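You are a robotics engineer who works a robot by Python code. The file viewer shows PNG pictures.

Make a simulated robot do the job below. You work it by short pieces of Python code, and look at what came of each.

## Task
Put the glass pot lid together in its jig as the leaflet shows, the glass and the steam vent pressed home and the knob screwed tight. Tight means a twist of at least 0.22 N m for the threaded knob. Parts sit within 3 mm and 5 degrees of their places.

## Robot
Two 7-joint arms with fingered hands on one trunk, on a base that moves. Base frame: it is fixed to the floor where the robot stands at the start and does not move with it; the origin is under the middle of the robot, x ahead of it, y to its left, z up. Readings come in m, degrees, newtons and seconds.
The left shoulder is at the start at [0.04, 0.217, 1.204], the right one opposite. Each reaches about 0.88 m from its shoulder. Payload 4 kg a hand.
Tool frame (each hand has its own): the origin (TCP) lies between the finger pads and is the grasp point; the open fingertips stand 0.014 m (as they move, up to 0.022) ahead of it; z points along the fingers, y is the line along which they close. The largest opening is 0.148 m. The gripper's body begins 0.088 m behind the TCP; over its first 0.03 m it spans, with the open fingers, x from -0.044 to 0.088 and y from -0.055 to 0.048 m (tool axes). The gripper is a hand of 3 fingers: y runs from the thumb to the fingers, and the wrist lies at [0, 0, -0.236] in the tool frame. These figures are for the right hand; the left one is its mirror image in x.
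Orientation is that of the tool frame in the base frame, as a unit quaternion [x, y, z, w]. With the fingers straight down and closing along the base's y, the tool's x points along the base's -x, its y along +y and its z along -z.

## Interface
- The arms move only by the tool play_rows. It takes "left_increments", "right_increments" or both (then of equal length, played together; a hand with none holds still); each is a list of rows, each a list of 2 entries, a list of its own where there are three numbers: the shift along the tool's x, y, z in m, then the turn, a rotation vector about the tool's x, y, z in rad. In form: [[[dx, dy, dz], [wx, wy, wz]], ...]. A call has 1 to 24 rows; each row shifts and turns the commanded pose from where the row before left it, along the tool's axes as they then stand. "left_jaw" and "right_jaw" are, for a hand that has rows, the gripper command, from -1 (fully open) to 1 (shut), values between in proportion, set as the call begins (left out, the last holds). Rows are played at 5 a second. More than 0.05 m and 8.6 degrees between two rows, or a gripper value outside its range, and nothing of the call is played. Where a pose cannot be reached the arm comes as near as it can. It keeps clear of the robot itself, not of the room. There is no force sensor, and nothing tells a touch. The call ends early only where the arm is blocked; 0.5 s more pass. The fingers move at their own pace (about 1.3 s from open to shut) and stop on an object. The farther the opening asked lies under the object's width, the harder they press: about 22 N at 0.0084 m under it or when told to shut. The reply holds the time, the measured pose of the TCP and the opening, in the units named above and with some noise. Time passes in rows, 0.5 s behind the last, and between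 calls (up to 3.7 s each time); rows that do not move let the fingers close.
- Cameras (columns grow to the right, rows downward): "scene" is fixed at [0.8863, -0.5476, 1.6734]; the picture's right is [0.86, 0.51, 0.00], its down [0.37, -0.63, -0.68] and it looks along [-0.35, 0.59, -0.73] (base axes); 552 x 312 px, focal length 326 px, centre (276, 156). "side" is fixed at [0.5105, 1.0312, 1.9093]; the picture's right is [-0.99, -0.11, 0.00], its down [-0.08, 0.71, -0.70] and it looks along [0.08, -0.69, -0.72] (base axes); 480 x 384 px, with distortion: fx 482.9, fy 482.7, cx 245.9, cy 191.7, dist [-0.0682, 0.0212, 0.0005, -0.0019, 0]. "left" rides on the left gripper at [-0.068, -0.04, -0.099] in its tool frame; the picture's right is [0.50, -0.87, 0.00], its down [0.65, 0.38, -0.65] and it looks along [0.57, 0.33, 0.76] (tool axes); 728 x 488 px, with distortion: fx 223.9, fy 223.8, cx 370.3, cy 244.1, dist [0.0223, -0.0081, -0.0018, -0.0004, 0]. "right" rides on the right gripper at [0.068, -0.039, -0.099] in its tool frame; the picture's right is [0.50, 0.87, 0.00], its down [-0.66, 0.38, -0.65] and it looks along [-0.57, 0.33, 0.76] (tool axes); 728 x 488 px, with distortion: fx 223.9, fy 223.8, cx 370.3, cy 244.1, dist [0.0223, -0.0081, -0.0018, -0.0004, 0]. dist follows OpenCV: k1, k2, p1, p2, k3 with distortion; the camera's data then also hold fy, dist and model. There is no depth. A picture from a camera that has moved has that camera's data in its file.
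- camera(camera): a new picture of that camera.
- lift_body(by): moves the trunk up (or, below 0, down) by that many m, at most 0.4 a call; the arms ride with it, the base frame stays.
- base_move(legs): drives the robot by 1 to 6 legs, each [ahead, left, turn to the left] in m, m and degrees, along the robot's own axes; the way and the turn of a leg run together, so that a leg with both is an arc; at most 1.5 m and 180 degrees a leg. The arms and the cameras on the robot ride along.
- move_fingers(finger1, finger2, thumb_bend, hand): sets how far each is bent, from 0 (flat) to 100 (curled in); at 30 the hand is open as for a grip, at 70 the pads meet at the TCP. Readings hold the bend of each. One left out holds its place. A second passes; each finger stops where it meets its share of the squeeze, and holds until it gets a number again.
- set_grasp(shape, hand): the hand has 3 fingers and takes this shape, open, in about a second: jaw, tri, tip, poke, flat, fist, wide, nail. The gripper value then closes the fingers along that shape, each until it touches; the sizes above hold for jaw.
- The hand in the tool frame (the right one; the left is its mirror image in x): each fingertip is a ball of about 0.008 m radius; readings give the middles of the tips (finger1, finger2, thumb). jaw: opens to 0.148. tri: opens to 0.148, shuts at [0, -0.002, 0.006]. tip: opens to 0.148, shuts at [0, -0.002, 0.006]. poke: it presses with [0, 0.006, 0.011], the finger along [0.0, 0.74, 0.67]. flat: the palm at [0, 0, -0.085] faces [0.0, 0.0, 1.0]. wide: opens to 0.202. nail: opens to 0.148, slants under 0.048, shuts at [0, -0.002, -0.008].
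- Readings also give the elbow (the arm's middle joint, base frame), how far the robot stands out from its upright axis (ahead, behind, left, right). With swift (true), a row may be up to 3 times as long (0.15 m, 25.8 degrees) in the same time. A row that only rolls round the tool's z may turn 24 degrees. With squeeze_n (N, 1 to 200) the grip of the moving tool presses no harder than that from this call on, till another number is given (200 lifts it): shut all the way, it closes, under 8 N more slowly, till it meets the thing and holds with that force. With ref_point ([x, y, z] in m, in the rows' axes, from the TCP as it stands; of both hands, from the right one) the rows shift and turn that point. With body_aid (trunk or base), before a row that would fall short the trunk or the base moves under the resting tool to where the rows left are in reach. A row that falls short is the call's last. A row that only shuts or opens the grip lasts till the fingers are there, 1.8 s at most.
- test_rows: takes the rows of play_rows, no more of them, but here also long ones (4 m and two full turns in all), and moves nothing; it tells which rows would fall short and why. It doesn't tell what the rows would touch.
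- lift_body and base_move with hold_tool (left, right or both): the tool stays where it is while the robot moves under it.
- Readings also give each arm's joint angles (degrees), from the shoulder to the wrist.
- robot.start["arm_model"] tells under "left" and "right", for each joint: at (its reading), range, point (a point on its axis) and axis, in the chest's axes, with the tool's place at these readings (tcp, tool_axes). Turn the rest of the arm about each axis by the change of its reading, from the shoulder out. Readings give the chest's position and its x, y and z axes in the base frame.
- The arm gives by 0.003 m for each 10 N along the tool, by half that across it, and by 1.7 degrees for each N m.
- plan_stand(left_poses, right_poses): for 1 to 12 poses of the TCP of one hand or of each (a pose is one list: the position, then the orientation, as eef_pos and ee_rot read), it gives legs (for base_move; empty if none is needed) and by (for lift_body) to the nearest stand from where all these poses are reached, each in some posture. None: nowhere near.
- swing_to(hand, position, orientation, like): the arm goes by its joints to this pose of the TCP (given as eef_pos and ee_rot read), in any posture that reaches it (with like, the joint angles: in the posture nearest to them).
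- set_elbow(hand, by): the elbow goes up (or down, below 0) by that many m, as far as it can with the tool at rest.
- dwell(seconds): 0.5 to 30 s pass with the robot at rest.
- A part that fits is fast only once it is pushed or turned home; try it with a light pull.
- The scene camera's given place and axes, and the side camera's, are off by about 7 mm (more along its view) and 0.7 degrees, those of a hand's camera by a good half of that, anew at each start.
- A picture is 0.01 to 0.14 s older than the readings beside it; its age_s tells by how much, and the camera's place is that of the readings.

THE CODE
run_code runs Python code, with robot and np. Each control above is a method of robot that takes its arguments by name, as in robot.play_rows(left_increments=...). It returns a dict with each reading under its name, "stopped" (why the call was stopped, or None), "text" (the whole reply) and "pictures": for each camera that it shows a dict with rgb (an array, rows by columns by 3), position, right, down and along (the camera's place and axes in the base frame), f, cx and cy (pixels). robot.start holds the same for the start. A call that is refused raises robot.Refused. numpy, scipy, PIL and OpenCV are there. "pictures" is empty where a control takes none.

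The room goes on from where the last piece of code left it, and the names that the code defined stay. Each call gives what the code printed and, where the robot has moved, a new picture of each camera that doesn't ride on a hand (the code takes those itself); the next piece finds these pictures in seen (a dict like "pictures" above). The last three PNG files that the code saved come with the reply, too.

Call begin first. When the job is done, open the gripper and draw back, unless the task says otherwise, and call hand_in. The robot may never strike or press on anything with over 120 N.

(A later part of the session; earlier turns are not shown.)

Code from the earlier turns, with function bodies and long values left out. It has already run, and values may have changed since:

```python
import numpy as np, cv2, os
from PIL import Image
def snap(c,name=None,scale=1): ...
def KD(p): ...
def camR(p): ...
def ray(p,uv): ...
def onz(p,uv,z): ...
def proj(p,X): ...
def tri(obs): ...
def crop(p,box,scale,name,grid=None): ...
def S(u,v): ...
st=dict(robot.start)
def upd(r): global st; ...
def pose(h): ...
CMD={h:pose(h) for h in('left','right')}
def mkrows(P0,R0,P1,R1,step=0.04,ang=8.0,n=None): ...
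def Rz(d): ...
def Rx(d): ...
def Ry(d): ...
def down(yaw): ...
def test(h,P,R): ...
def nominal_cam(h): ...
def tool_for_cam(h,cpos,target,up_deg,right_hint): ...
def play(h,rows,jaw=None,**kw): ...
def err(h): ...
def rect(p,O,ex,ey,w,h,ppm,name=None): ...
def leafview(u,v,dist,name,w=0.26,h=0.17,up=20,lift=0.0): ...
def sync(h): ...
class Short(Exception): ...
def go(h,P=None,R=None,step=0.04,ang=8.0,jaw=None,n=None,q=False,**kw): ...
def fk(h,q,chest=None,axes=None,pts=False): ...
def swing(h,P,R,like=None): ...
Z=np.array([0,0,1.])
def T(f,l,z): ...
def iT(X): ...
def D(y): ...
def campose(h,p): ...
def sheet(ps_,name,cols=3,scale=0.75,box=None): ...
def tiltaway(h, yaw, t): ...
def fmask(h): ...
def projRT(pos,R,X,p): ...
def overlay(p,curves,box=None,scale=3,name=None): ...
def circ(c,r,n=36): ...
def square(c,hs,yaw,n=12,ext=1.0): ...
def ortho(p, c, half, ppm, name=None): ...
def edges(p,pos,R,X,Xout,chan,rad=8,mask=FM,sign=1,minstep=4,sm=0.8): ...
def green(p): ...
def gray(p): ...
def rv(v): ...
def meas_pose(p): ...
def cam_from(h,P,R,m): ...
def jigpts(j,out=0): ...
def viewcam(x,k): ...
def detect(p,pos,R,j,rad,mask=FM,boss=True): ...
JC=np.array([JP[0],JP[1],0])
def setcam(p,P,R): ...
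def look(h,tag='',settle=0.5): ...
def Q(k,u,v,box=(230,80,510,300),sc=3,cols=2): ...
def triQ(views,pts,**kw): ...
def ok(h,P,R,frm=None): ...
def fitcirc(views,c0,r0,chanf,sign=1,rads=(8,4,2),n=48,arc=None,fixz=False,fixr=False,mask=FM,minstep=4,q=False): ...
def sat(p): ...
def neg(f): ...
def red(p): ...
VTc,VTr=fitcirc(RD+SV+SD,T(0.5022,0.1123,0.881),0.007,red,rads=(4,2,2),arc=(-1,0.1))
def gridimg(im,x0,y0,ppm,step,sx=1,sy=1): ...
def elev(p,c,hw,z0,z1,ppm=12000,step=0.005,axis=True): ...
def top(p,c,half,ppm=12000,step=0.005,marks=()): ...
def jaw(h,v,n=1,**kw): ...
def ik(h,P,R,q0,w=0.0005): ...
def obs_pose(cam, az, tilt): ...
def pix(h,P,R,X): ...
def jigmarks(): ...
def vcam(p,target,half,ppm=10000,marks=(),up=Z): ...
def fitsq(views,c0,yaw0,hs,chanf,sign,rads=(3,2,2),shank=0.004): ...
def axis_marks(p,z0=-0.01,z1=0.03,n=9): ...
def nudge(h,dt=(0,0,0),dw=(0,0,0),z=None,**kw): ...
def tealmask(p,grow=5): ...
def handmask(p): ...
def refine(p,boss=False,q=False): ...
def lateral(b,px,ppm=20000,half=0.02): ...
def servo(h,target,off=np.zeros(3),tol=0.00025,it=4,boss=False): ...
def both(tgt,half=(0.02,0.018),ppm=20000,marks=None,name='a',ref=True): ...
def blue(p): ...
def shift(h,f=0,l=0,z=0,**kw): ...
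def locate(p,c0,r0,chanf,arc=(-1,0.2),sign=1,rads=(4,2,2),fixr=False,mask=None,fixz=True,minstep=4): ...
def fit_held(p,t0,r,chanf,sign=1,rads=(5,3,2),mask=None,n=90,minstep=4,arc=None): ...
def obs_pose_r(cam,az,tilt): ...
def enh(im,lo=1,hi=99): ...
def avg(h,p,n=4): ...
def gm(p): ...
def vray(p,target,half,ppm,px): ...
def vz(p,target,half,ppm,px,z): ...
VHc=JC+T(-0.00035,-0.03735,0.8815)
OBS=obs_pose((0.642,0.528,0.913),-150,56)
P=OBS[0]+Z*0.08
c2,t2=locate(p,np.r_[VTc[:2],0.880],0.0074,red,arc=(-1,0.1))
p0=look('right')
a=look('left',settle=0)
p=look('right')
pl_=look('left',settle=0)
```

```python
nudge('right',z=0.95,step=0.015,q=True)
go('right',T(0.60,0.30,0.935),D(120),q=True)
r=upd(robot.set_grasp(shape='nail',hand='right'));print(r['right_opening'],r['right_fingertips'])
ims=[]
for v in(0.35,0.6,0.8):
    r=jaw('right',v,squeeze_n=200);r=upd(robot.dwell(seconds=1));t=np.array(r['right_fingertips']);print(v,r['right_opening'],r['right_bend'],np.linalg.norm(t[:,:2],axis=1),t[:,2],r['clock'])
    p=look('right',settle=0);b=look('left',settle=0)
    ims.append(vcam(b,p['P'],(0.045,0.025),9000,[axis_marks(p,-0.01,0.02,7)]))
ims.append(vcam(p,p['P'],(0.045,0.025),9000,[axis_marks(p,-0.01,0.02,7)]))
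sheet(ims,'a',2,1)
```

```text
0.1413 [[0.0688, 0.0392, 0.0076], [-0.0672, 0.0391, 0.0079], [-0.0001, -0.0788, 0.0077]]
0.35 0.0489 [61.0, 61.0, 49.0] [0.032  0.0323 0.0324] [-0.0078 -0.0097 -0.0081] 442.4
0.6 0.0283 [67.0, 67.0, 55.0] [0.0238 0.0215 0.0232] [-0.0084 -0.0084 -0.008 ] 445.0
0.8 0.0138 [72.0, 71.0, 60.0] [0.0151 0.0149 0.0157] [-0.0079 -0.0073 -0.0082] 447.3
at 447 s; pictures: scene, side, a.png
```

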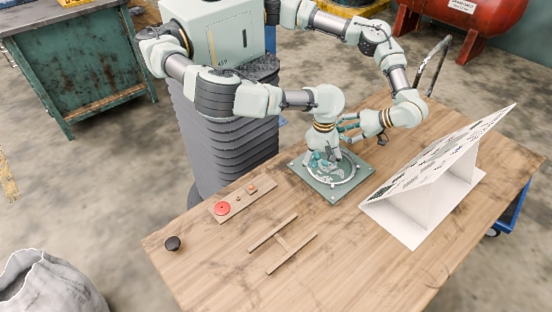

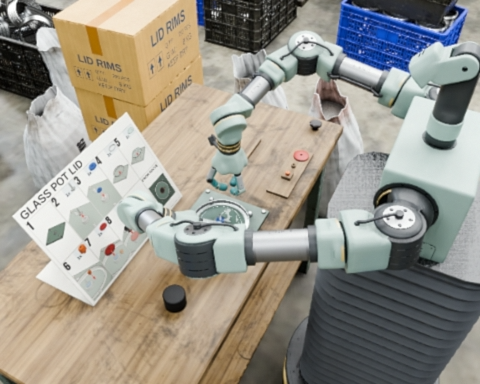

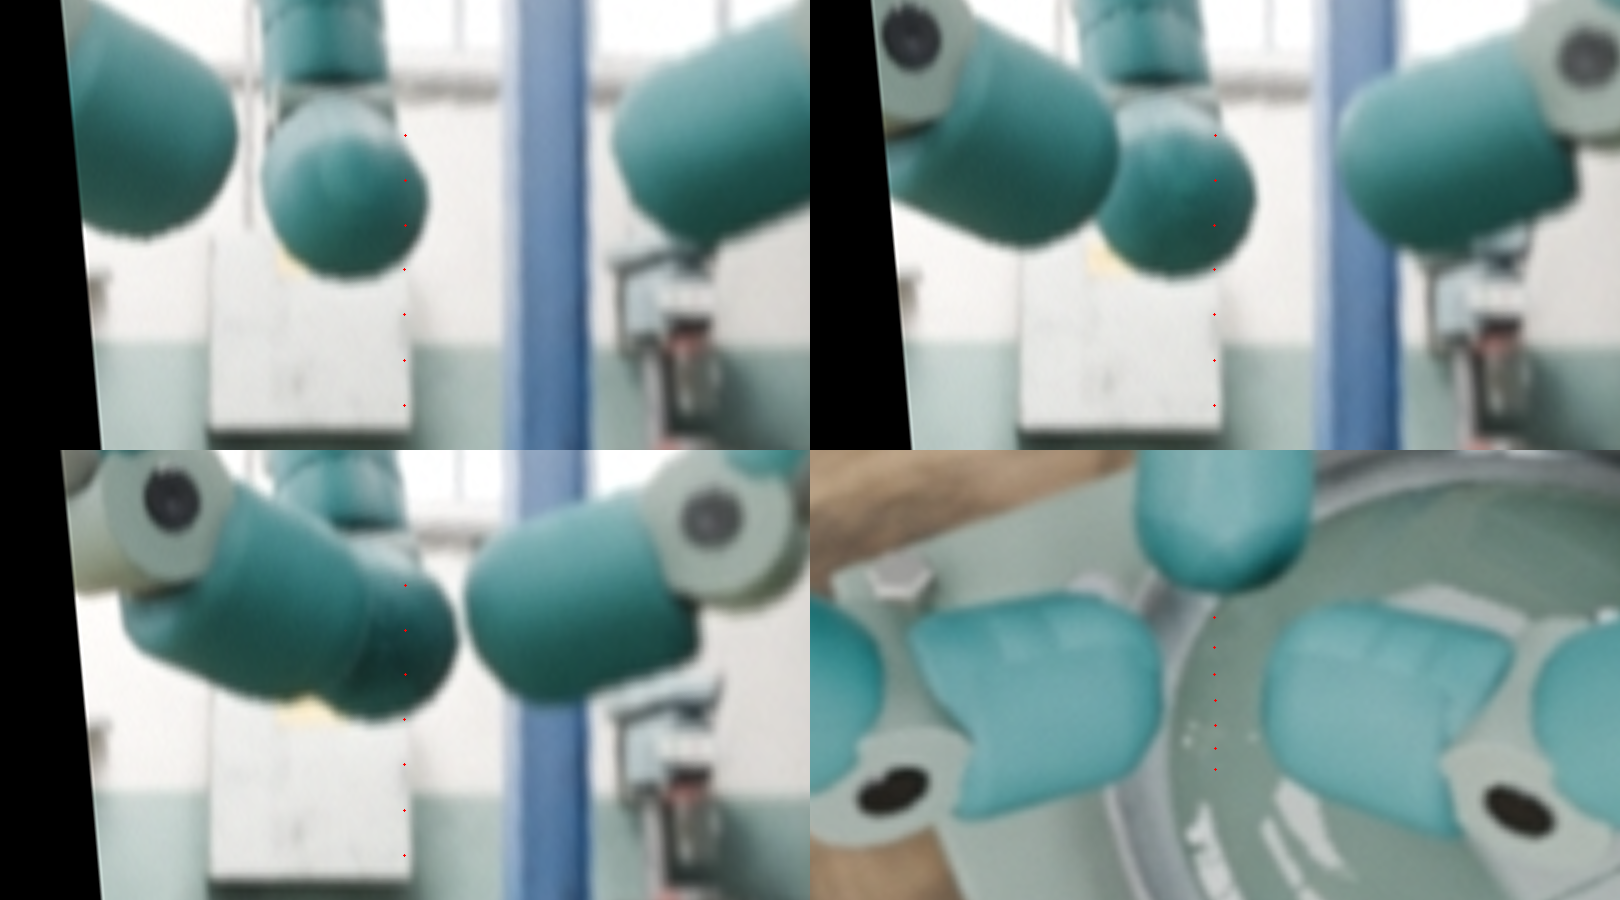

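```python
r=upd(robot.set_grasp(shape='jaw',hand='right'));jaw('right',0.66,squeeze_n=200);upd(robot.dwell(seconds=0.7))
go('right',[VTc[0],VTc[1],0.94],q=True)
go('right',[VTc[0],VTc[1],0.896],step=0.012,q=True)
p=look('right');c,t=locate(p,np.r_[VTc[:2],0.8812],0.0013,neg(gray),arc=(-1,1),rads=(3,2))
nudge('right',dt=(t[0]*.7,t[1]*.7,0),z=0.8885,step=0.003)
p=look('right');c,t=locate(p,np.r_[VTc[:2],0.8812],0.0013,neg(gray),arc=(-1,1),rads=(3,2))
nudge('right',dt=(t[0]*.6,t[1]*.6,0),q=True)
jaw('right',1,squeeze_n=2);upd(robot.dwell(seconds=1.5))
p0=look('right');print(iT(p0['P']),st['right_fingertips'],st['right_opening'])
a=look('left',settle=0)
sheet([vcam(p0,p0['P'],0.025,14000,[axis_marks(p0,0,0.02,5)]),vcam(a,VTc,0.035,10000)],'a',2,1)
```

```text
c [0.5015 0.1135 0.8812] r 0.0012 n 50 med 0.03
in tool frame mm [-0.59  0.53 14.86]
right at [ 0.5104 -0.0616  0.8898] err mm [-0.3 -0.3  1.3] deg [0.2 0.  0. ] open 0.0256 t 456.5
c [0.5018 0.1127 0.8812] r 0.0012 n 50 med 0.01
in tool frame mm [-0.22 -0.21  7.56]
[0.5022 0.1131 0.8884] [[0.0117, 0.0072, 0.0062], [-0.0101, 0.0062, 0.0055], [0.0002, -0.0128, 0.0061]] 0.0086
at 461 s; pictures: scene, side, a.png
```

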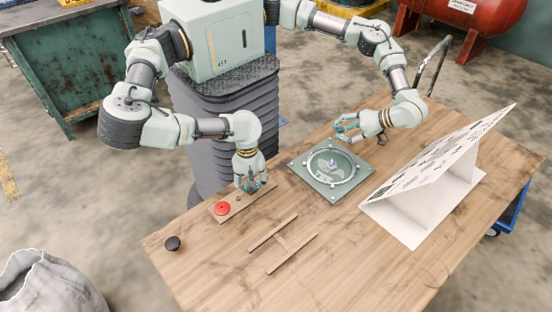

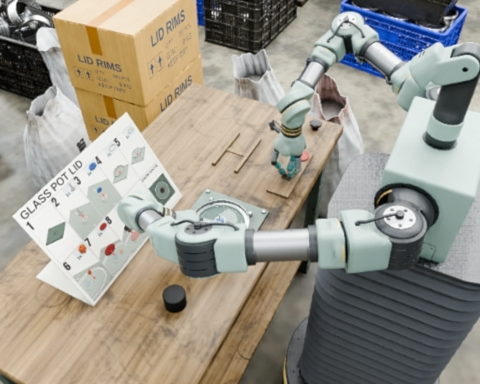

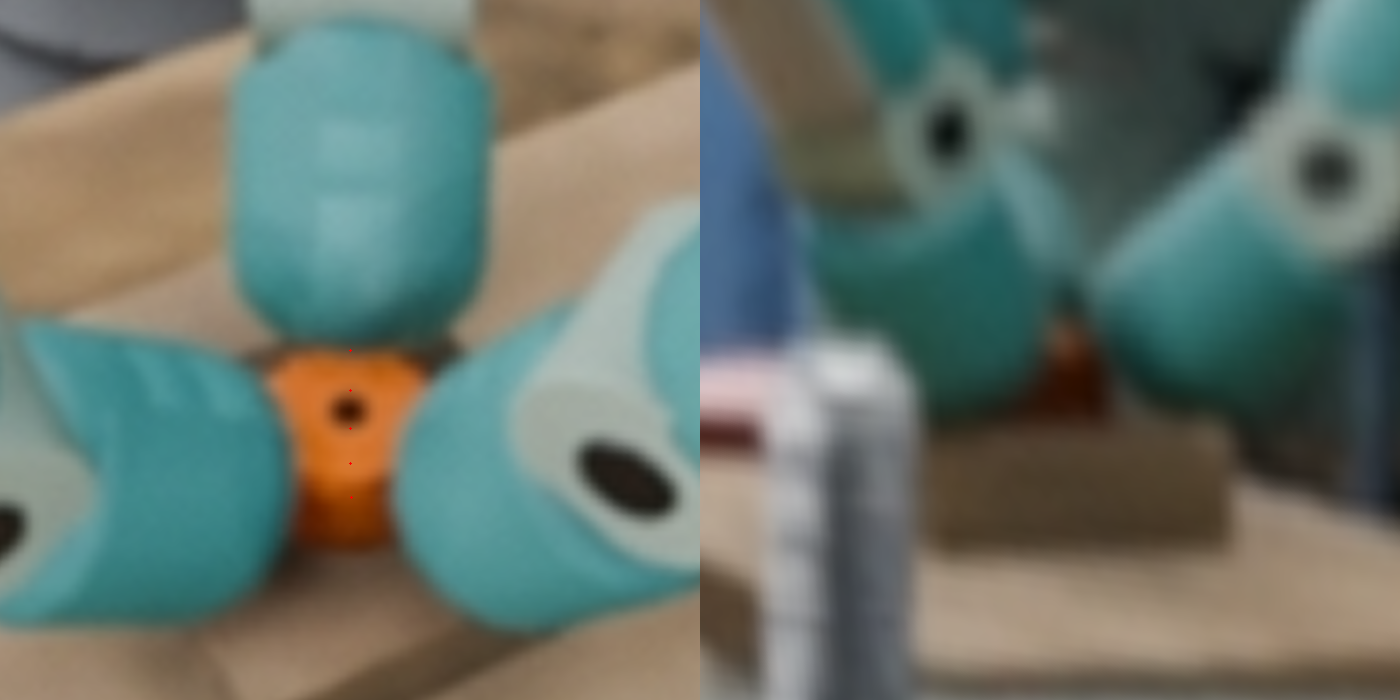

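```python
nudge('right',dw=(0,0,-2.5),step=0.0008)
p0=look('right');print(iT(p0['P']),st['right_fingertips'],st['right_opening'])
a=look('left',settle=0)
jaw('right',1,squeeze_n=4)
nudge('right',dw=(0,0,7),step=0.001)
p=look('right');print(iT(p['P']),st['right_fingertips'],st['right_opening'])
pl_=look('left',settle=0)
sheet([vcam(p0,p0['P'],0.025,14000,[axis_marks(p0,0,0.02,5)]),vcam(a,VTc,0.035,10000),vcam(p,p['P'],0.025,14000,[axis_marks(p,0,0.02,5)]),vcam(pl_,VTc,0.035,10000)],'a',2,1)
```

```text
right at [ 0.511  -0.0601  0.8879] err mm [0.2 1.  1.9] deg [ 0.2 -0.1  0. ] open 0.0087 t 462.2
[0.502  0.1137 0.8878] [[0.0111, 0.0053, 0.0061], [-0.0101, 0.0062, 0.0055], [0.0002, -0.0128, 0.0061]] 0.0102
right at [ 0.5108 -0.0599  0.8928] err mm [ 0.   1.2 -0.2] deg [0.2 0.  0. ] open 0.0062 t 465.3
[0.5015 0.1139 0.8926] [[0.0091, 0.0038, 0.0054], [-0.0071, 0.0037, 0.0049], [0.0001, -0.0094, 0.0044]] 0.0071
at 466 s; pictures: scene, side, a.png
```

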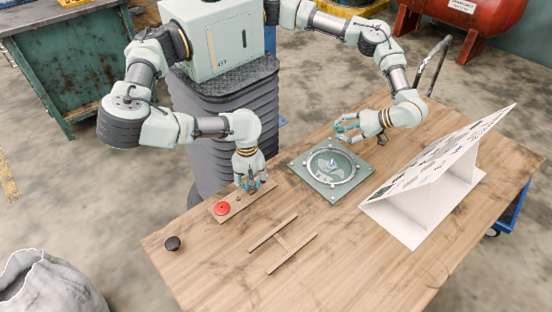

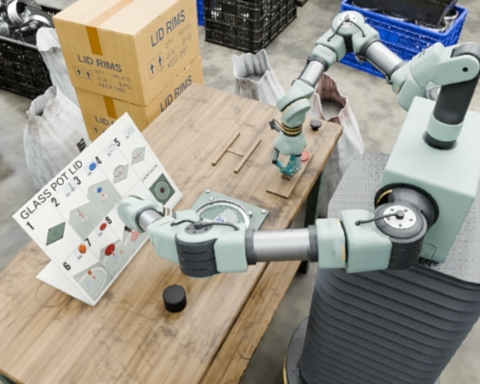

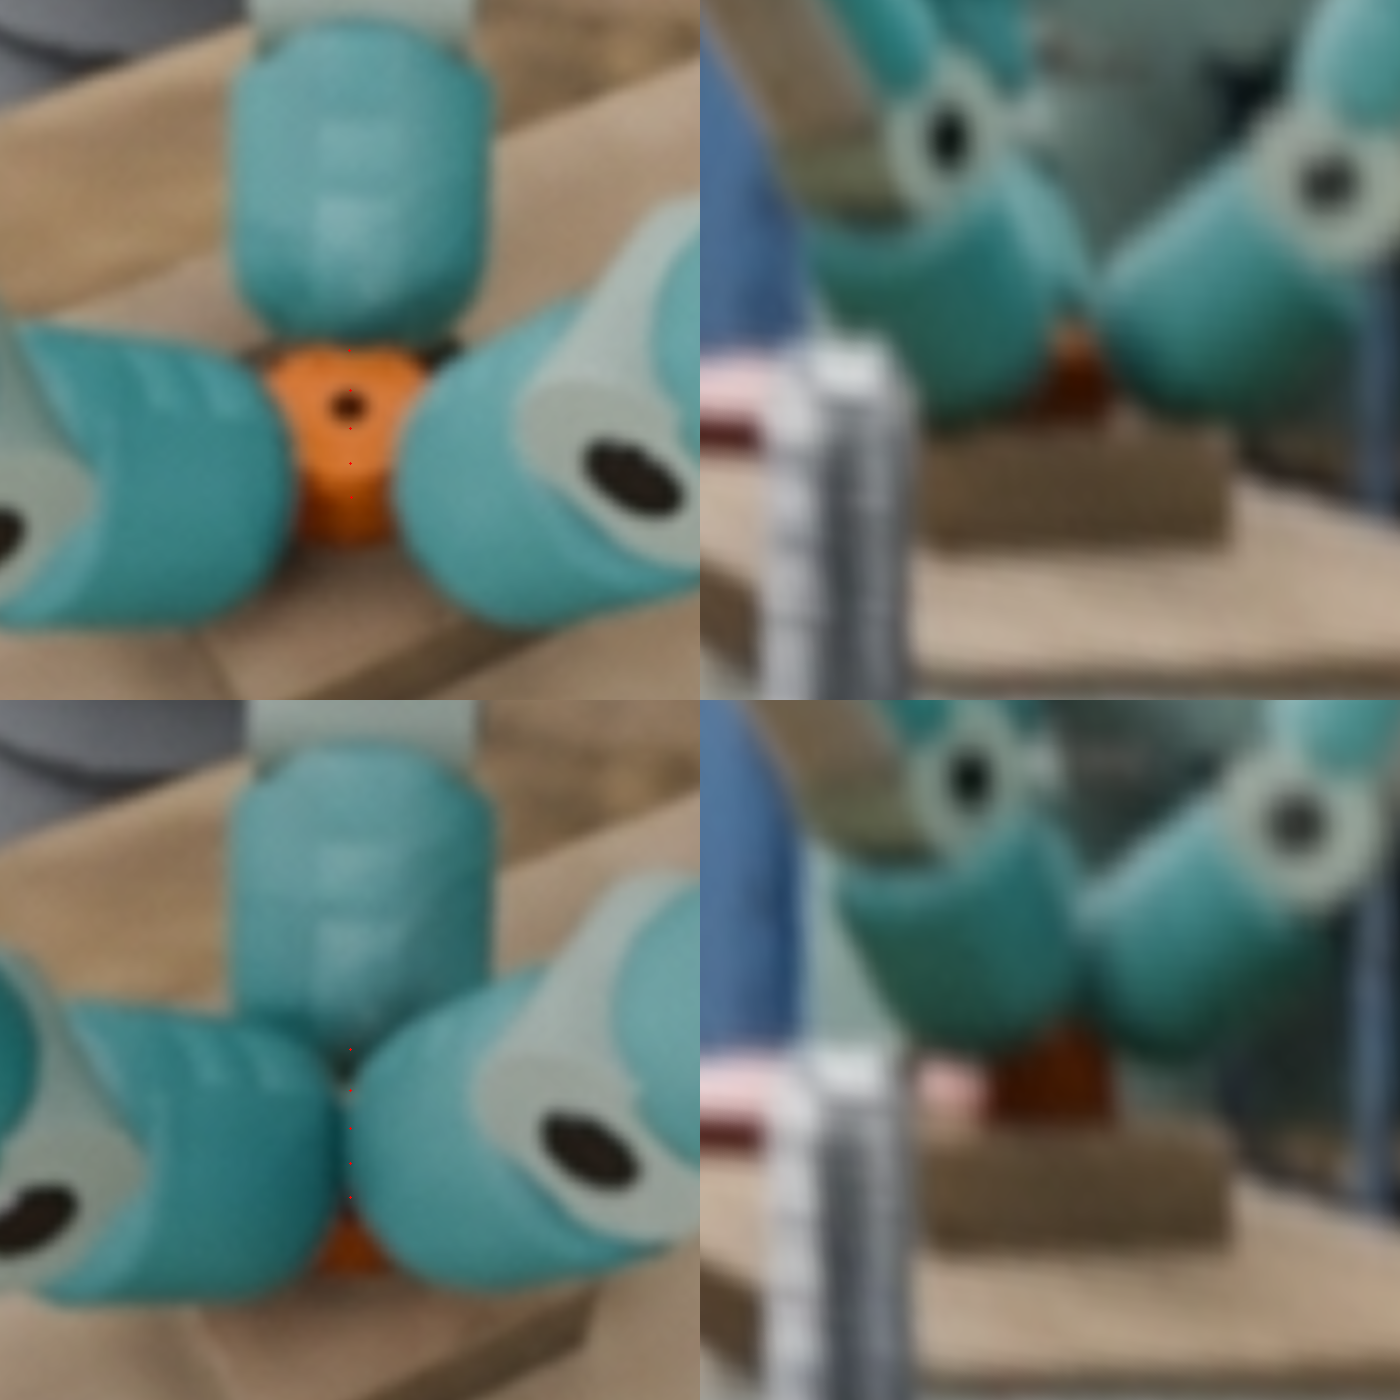

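```python
jaw('right',0.6,squeeze_n=200)
nudge('right',z=0.925,step=0.01,q=True)
r=upd(robot.set_grasp(shape='nail',hand='right'));jaw('right',0.66);upd(robot.dwell(seconds=1));print(st['right_opening'],st['right_fingertips'])
go('right',[VTc[0],VTc[1],0.888],step=0.012,q=True)
p=look('right');c,t=locate(p,np.r_[VTc[:2],0.8812],0.0013,neg(gray),arc=(-1,1),rads=(3,2))
nudge('right',dt=(t[0]*.7,t[1]*.7,0),z=0.878,step=0.002)
p=look('right');c,t=locate(p,np.r_[VTc[:2],0.8812],0.0013,neg(gray),arc=(-1,1),rads=(3,2));print(iT(p['P']))
a=look('left',settle=0)
sheet([vcam(p,p['P'],0.025,14000,[axis_marks(p,-0.01,0.01,5)]),vcam(a,VTc,0.035,10000)],'a',2,1)
```

```text
0.0247 [[0.0171, 0.0103, -0.0071], [-0.0179, 0.0099, -0.0082], [0.0006, -0.0208, -0.0077]]
c [0.5016 0.1139 0.8812] r 0.0012 n 50 med 0.02
in tool frame mm [0.07 0.1  6.29]
right at [ 0.5115 -0.06    0.8772] err mm [ 0.4  1.7 -0.8] deg [0.2 0.  0. ] open 0.0247 t 476.7
c [0.502  0.1131 0.8812] r 0.0012 n 50 med 0.02
in tool frame mm [ 0.27  0.77 -3.71]
[0.5025 0.1137 0.8775]
at 477 s; pictures: scene, side, a.png
```

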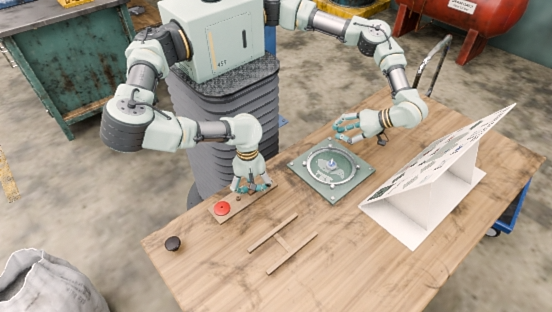

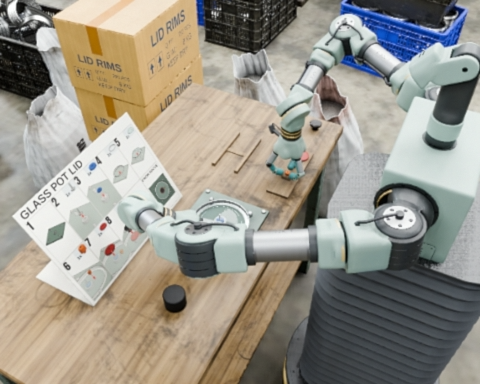

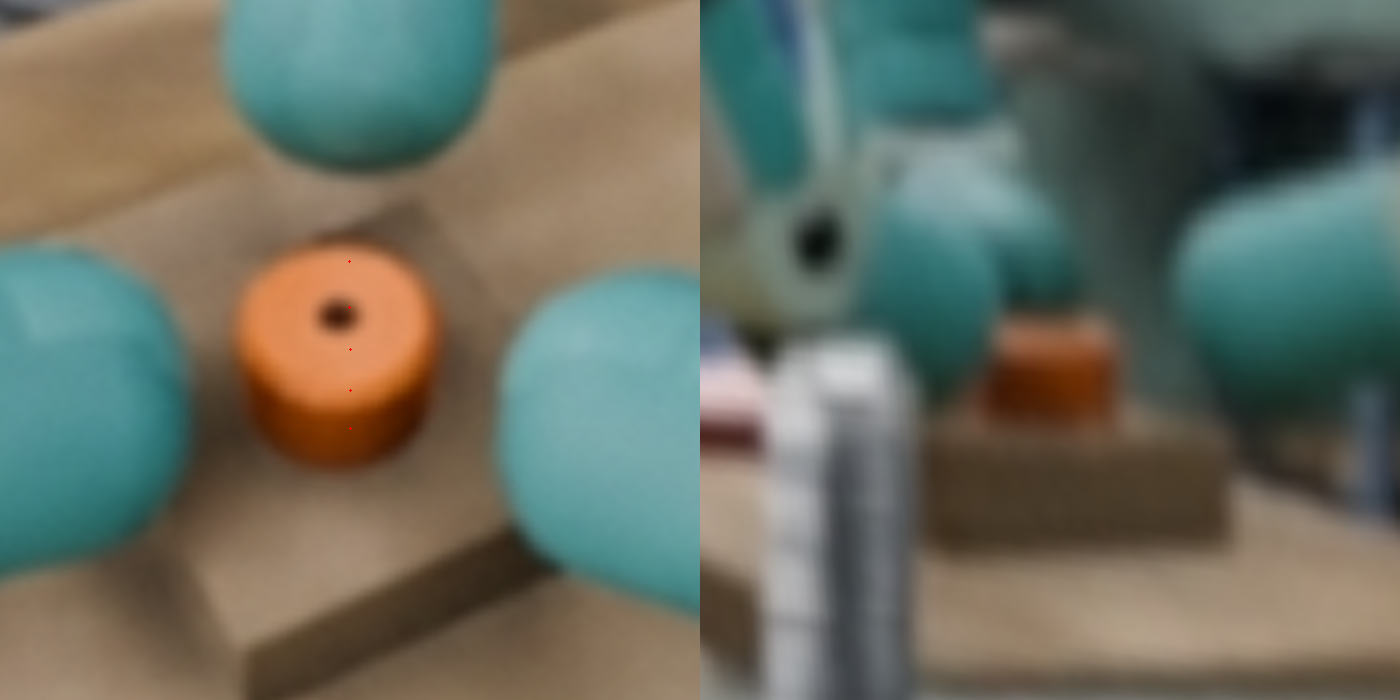

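```python
nudge('right',dt=(0.2,0.4,0),q=True)
for i in range(5):
    shift('right',0,0,-1.0)
    p=look('right');c,r=fitcirc([p],np.r_[VTc[:2],0.8812],0.0013,neg(gray),1,(3,2),fixz=True,mask=None,q=True)
    print('cmd',CMD['right'][0][2].round(4),'z',p['P'][2].round(4),'px',proj(p,c).round(2),st['right_fingertips'])
a=look('left',settle=0)
sheet([vcam(p,p['P'],0.025,14000,[axis_marks(p,-0.01,0.01,5)]),vcam(a,VTc,0.035,10000)],'a',2,1)
```

```text
cmd 0.877 z 0.8755 px [376.5  233.14] [[0.0171, 0.0103, -0.0071], [-0.0179, 0.0099, -0.0082], [0.0006, -0.0208, -0.0077]]
cmd 0.876 z 0.8749 px [376.07 234.36] [[0.0171, 0.0103, -0.0071], [-0.0179, 0.0099, -0.0082], [0.0006, -0.0208, -0.0077]]
cmd 0.875 z 0.8739 px [375.75 235.54] [[0.0171, 0.0103, -0.0071], [-0.0179, 0.0099, -0.0082], [0.0006, -0.0208, -0.0077]]
cmd 0.874 z 0.8739 px [375.8  235.49] [[0.0171, 0.0103, -0.0071], [-0.0179, 0.0099, -0.0082], [0.0006, -0.0208, -0.0077]]
cmd 0.873 z 0.8726 px [375.36 236.78] [[0.0171, 0.0103, -0.0071], [-0.0179, 0.0099, -0.0082], [0.0006, -0.0208, -0.0077]]
at 483 s; pictures: scene, side, a.png
```

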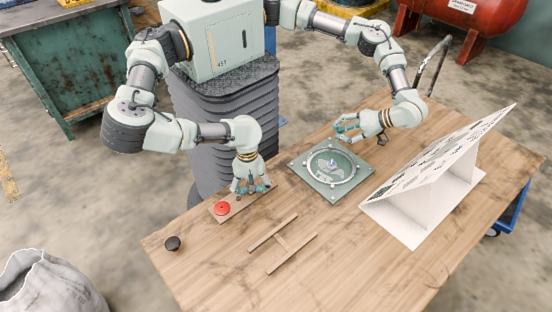

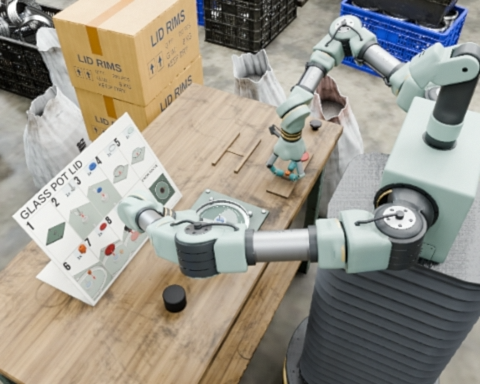

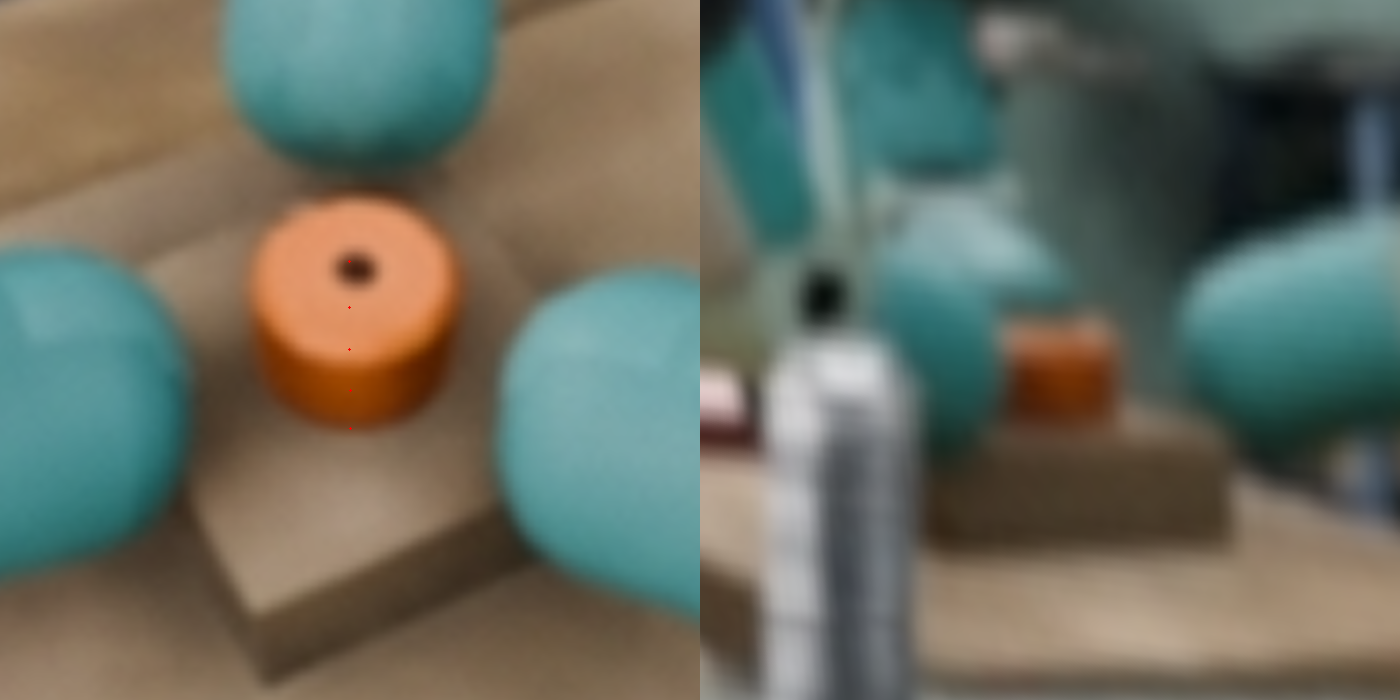

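```python
jaw('right',1,squeeze_n=5);upd(robot.dwell(seconds=1))
p0=look('right');print(iT(p0['P']),st['right_fingertips'],st['right_opening'],np.linalg.norm(np.array(st['right_fingertips'])[:,:2],axis=1))
a=look('left',settle=0)
sheet([vcam(p0,p0['P'],0.025,14000,[axis_marks(p0,-0.01,0.01,5)]),vcam(a,VTc,0.035,10000)],'a',2,1)
```

```text
[0.5016 0.1132 0.8726] [[0.0108, 0.007, -0.0081], [-0.0106, 0.0058, -0.0091], [0.0007, -0.0138, -0.0095]] 0.0111 [0.0129 0.0121 0.0138]
at 486 s; pictures: scene, side, a.png
```

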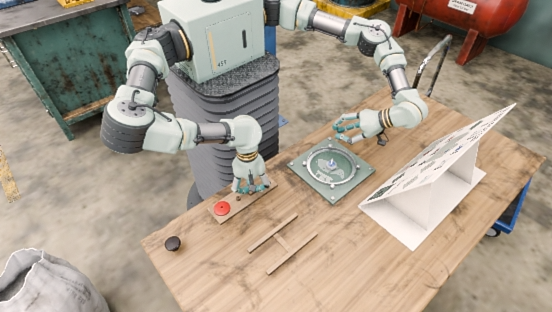

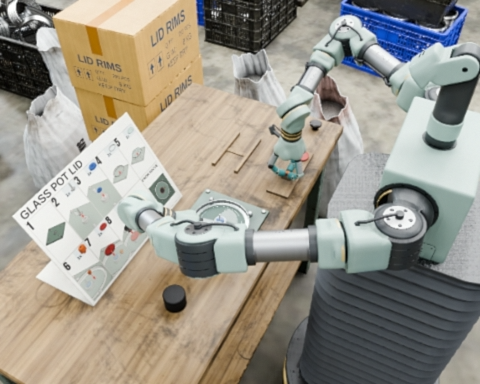

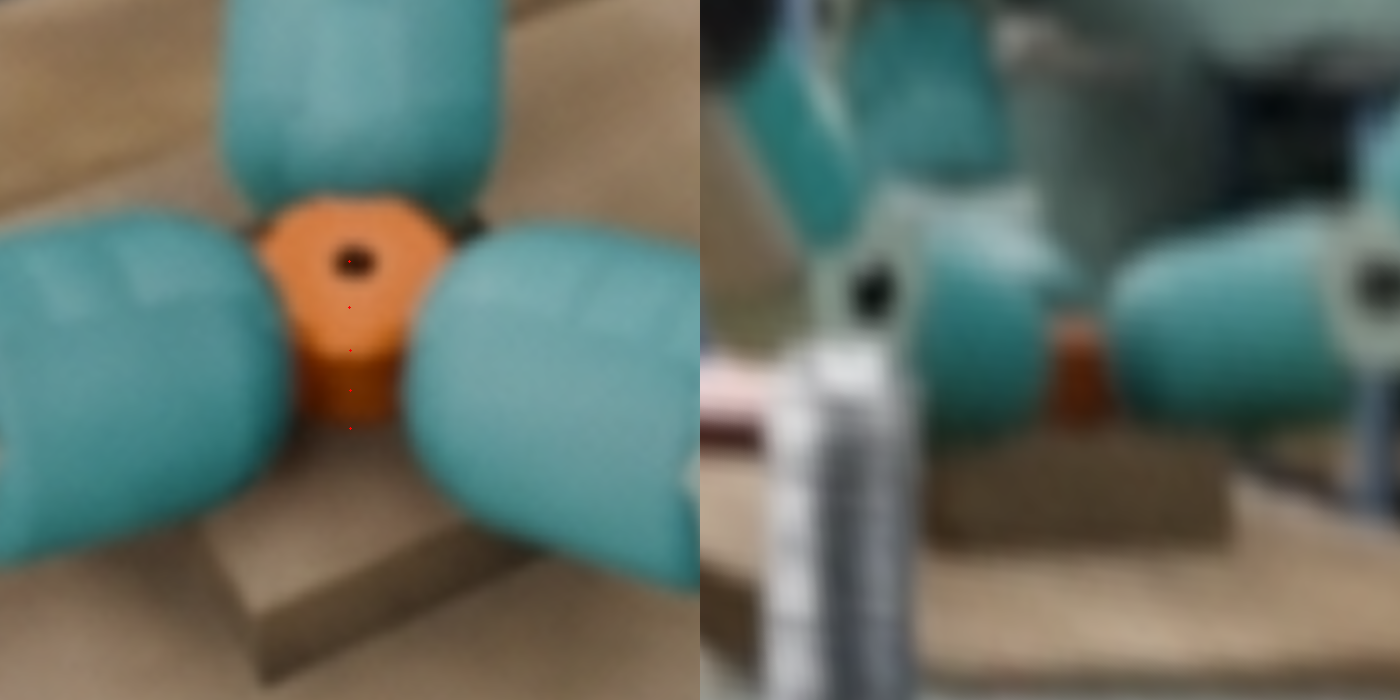

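```python
nudge('right',dw=(0,0,5),step=0.0025)
p=look('right');print(iT(p['P']),st['right_fingertips'],st['right_opening'])
pl_=look('left',settle=0)
sheet([vcam(p,p['P'],0.025,14000,[axis_marks(p,-0.01,0.01,5)]),vcam(pl_,VTc,0.035,10000)],'a',2,1)
```

```text
right at [ 0.5108 -0.061   0.8767] err mm [ 0.1  0.9 -1.3] deg [0.2 0.  0. ] open 0.0113 t 486.3
[0.5016 0.113  0.8771] [[0.0108, 0.007, -0.0081], [-0.0106, 0.0058, -0.0091], [0.0007, -0.0138, -0.0095]] 0.0113
at 487 s; pictures: scene, side, a.png
```

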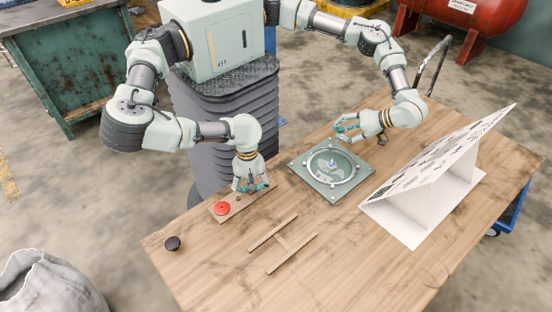

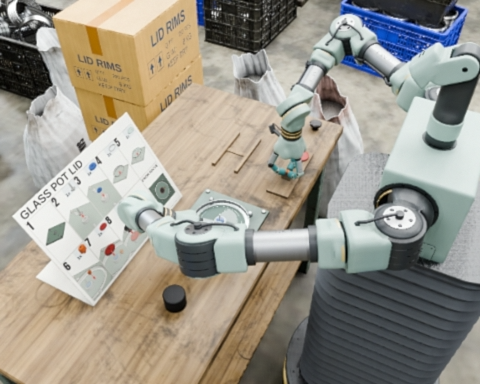

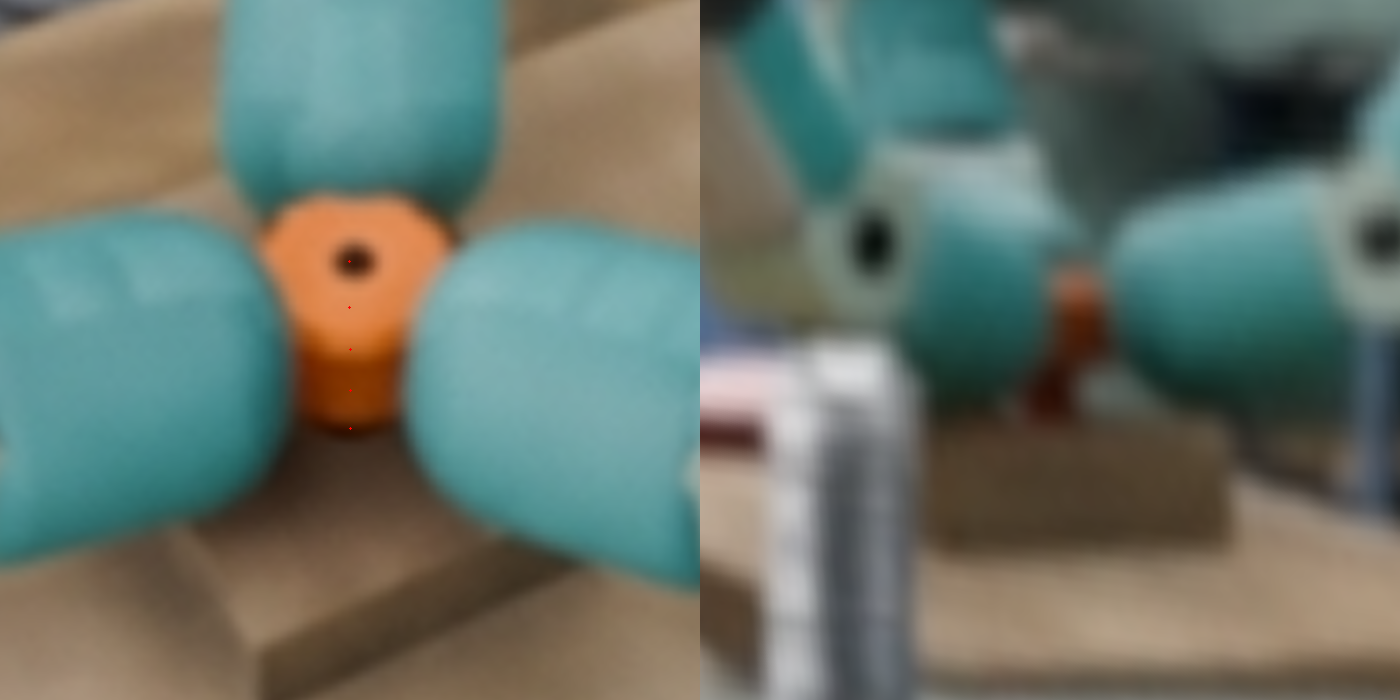

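```python
def capx(p):
    c0=p['P']+p['R']@np.array([0,0,-0.0095])
    c,r=fitcirc([p],c0,0.0013,neg(gray),1,(3,2),fixz=True,mask=None,q=True);return proj(p,c),p['R'].T@(c-p['P'])*1000
u0=capx(p0);u1=capx(p);p=look('right',settle=3);u2=capx(p);print(u0,u1,u2)
if np.abs(u2[0]-u1[0]).max()<0.3:
    nudge('right',dw=(0,0,10),step=0.003,q=True)
    nudge('right',z=0.925,step=0.01,q=True)
    go('right',[VHc[0],VHc[1],0.925],step=0.025,q=True)
    go('right',[VHc[0],VHc[1],0.897],step=0.008)
    p=look('right');refine(p);print(capx(p),st['right_fingertips'])
    pl_=look('left',settle=0)
    sheet([vcam(p,VHc+Z*0.01,0.02,18000,[axis_marks(p,-0.01,0.01,5),circ(VHc,0.0033,16)]),vcam(pl_,VHc+Z*0.01,0.02,18000,[axis_marks(p,-0.01,0.01,5),circ(VHc,0.0033,16),[JC+Z*0.9]])],'a',2,1)
```

```text
(array([375.5747, 237.6885]), array([-0.4192, -0.1537, -9.4992])) (array([375.5247, 237.8181]), array([-0.508 , -0.1312, -9.4976])) (array([375.1067, 237.5567]), array([-0.4648, -0.409 , -9.4969]))
at 490 s; pictures: scene, side
```

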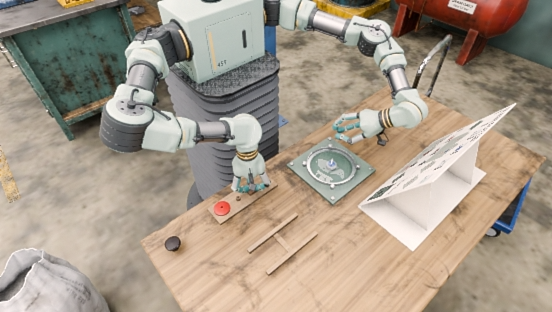

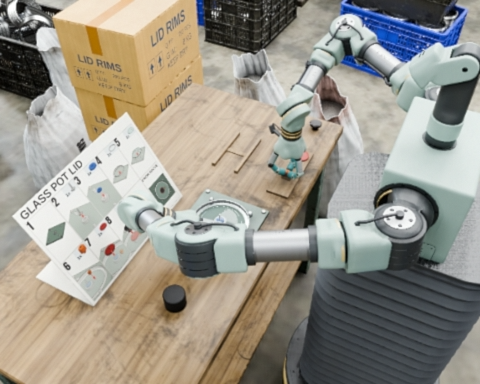

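```python
for i in range(3):
    p=look('right',settle=2);print(capx(p),st['right_fingertips'],st['right_opening'])
pl_=look('left',settle=0)
sheet([vcam(p,p['P'],0.025,14000,[axis_marks(p,-0.01,0.01,5)]),vcam(pl_,VTc,0.035,10000)],'a',2,1)
```

```text
(array([375.0921, 237.5458]), array([-0.4622, -0.4194, -9.4969])) [[0.0114, 0.0063, -0.0083], [-0.0117, 0.0061, -0.0084], [0.0, -0.0146, -0.0073]] 0.0109
(array([375.1071, 237.5517]), array([-0.4618, -0.4106, -9.4969])) [[0.0114, 0.0063, -0.0083], [-0.0117, 0.0061, -0.0084], [0.0, -0.0146, -0.0073]] 0.0109
(array([375.0999, 237.5405]), array([-0.4572, -0.4177, -9.4969])) [[0.0114, 0.0063, -0.0083], [-0.0117, 0.0061, -0.0084], [0.0, -0.0146, -0.0073]] 0.0109
at 496 s; pictures: scene, side, a.png
```

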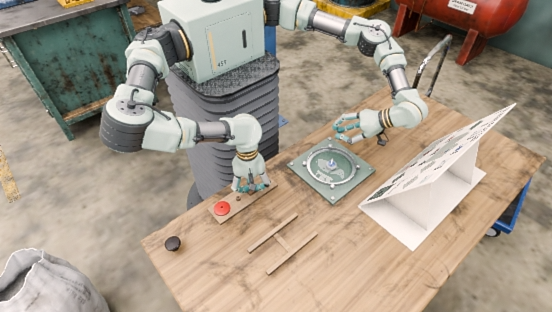

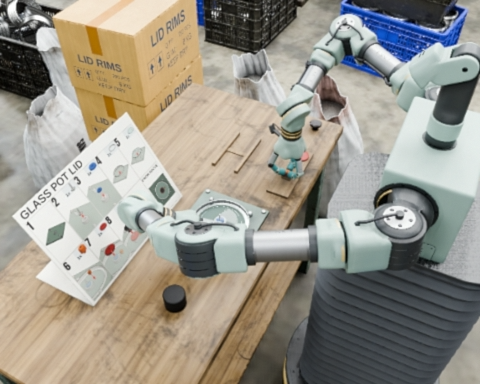

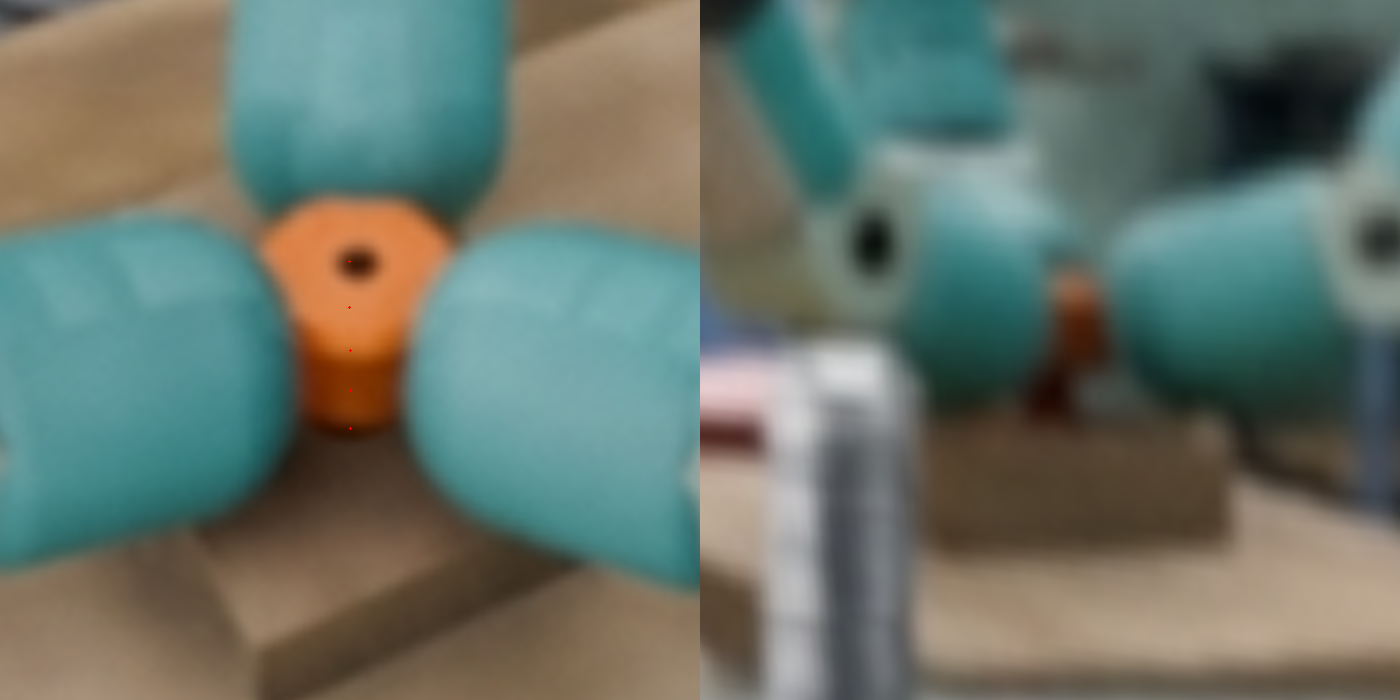

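```python
nudge('right',dw=(0,0,10),step=0.003,q=True)
p=look('right');print(capx(p))
nudge('right',z=0.922,step=0.008,q=True)
go('right',[VHc[0],VHc[1],0.922],step=0.02,q=True)
go('right',[VHc[0],VHc[1],0.897],step=0.006)
p=look('right');refine(p);print(capx(p),st['right_fingertips'])
pl_=look('left',settle=0)
sheet([vcam(p,VHc+Z*0.01,0.02,18000,[axis_marks(p,-0.01,0.01,5),circ(VHc,0.0033,16)]),vcam(pl_,VHc+Z*0.01,0.02,18000,[axis_marks(p,-0.01,0.01,5),circ(VHc,0.0033,16),[JC+Z*0.9]])],'a',2,1)
```

```text
(array([375.1011, 237.5578]), array([-0.4664, -0.4115, -9.4976]))
right at [0.6745 0.1174 0.8983] err mm [0.2 0.4 1.3] deg [ 0.3 -0.1  0. ] open 0.0108 t 504.2
refine n [14  6  9 12] med 0.32 d [ 0.5 -1.1 -0.9 -1.   0.6  0.9] tcp-jig mm [  0.03 -37.65 896.87] vs cmd [ 0.4 -0.3 -0.1]
(array([374.9656, 237.1403]), array([-0.2615, -0.6143, -9.4962])) [[0.0121, 0.0059, -0.0075], [-0.0117, 0.0061, -0.0084], [0.0, -0.0146, -0.0073]]
at 505 s; pictures: scene, side, a.png
```

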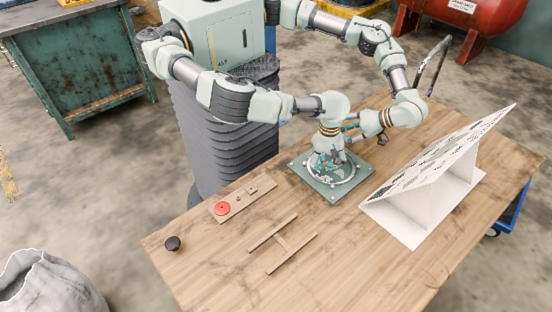

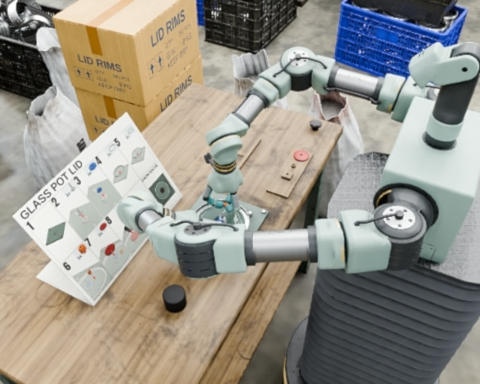

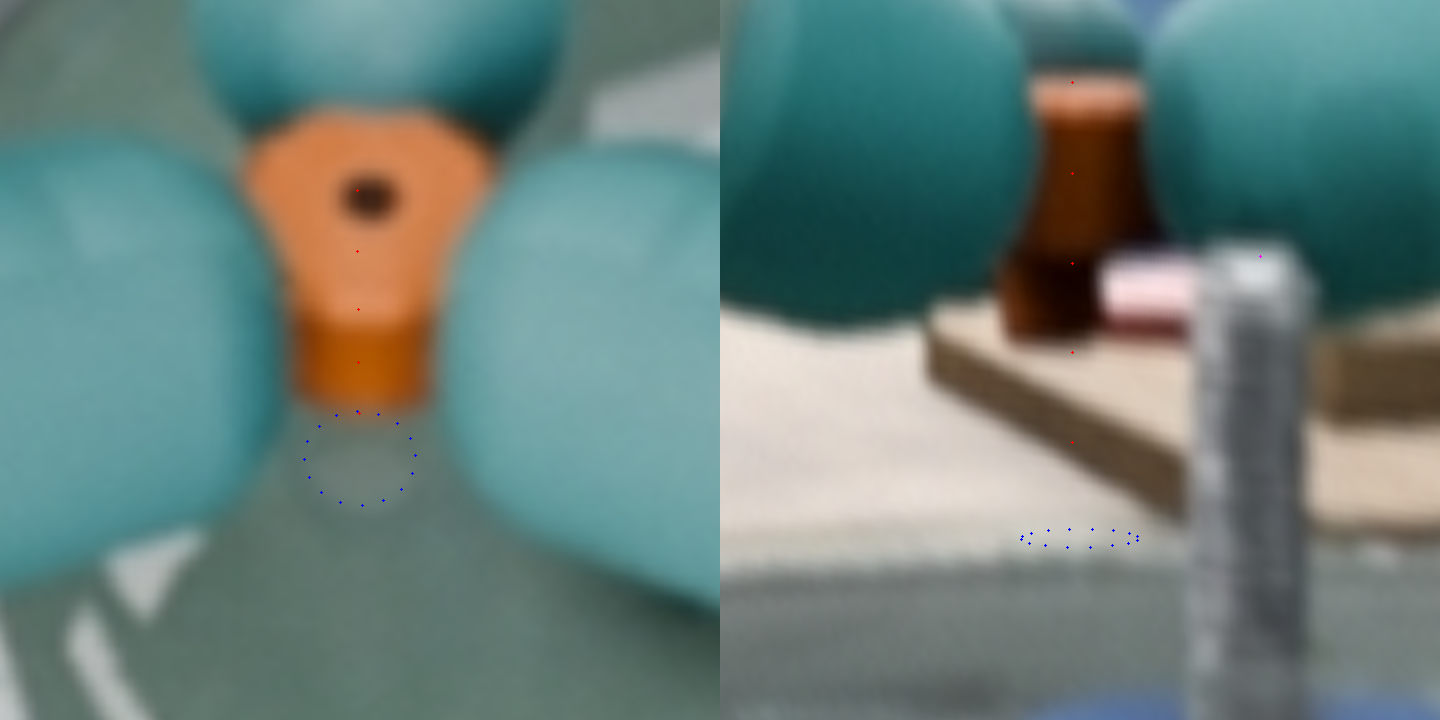

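```python
ST=[(p,pl_)]
nudge('right',z=0.912,step=0.006,q=True)
go('right',None,D(60),q=True);go('right',None,D(0),q=True)
nudge('right',z=0.897,step=0.006,q=True)
p=look('right');refine(p);print(capx(p),st['right_fingertips'],st['right_joint angles'])
pl_=look('left',settle=0);ST.append((p,pl_))
sheet([vcam(b,VHc+Z*0.014,0.014,28000,[axis_marks(a,-0.01,0.01,5),circ(VHc,0.0033,16),[JC+Z*0.9,JC+Z*0.89]]) for a,b in ST],'a',2,1)
Image.fromarray(enh(vcam(p,VHc+Z*0.01,0.02,18000,[axis_marks(p,-0.01,0.01,5),circ(VHc,0.0033,16)]))).save('b.png')
```

```text
refine n [ 7  6 15 12] med 0.22 d [-1.2  0.  -0.6 -0.5  0.7  0. ] tcp-jig mm [ -1.17 -37.35 897.29] vs cmd [-0.8  0.   0.3]
(array([374.9921, 237.1031]), array([-0.2293, -0.6175, -9.502 ])) [[0.0121, 0.0059, -0.0075], [-0.0117, 0.0061, -0.0084], [0.0, -0.0146, -0.0073]] [90.1, 4.0, -103.1, 81.1, -115.2, 91.7, 139.9]
at 511 s; pictures: scene, side, a.png, b.png
```

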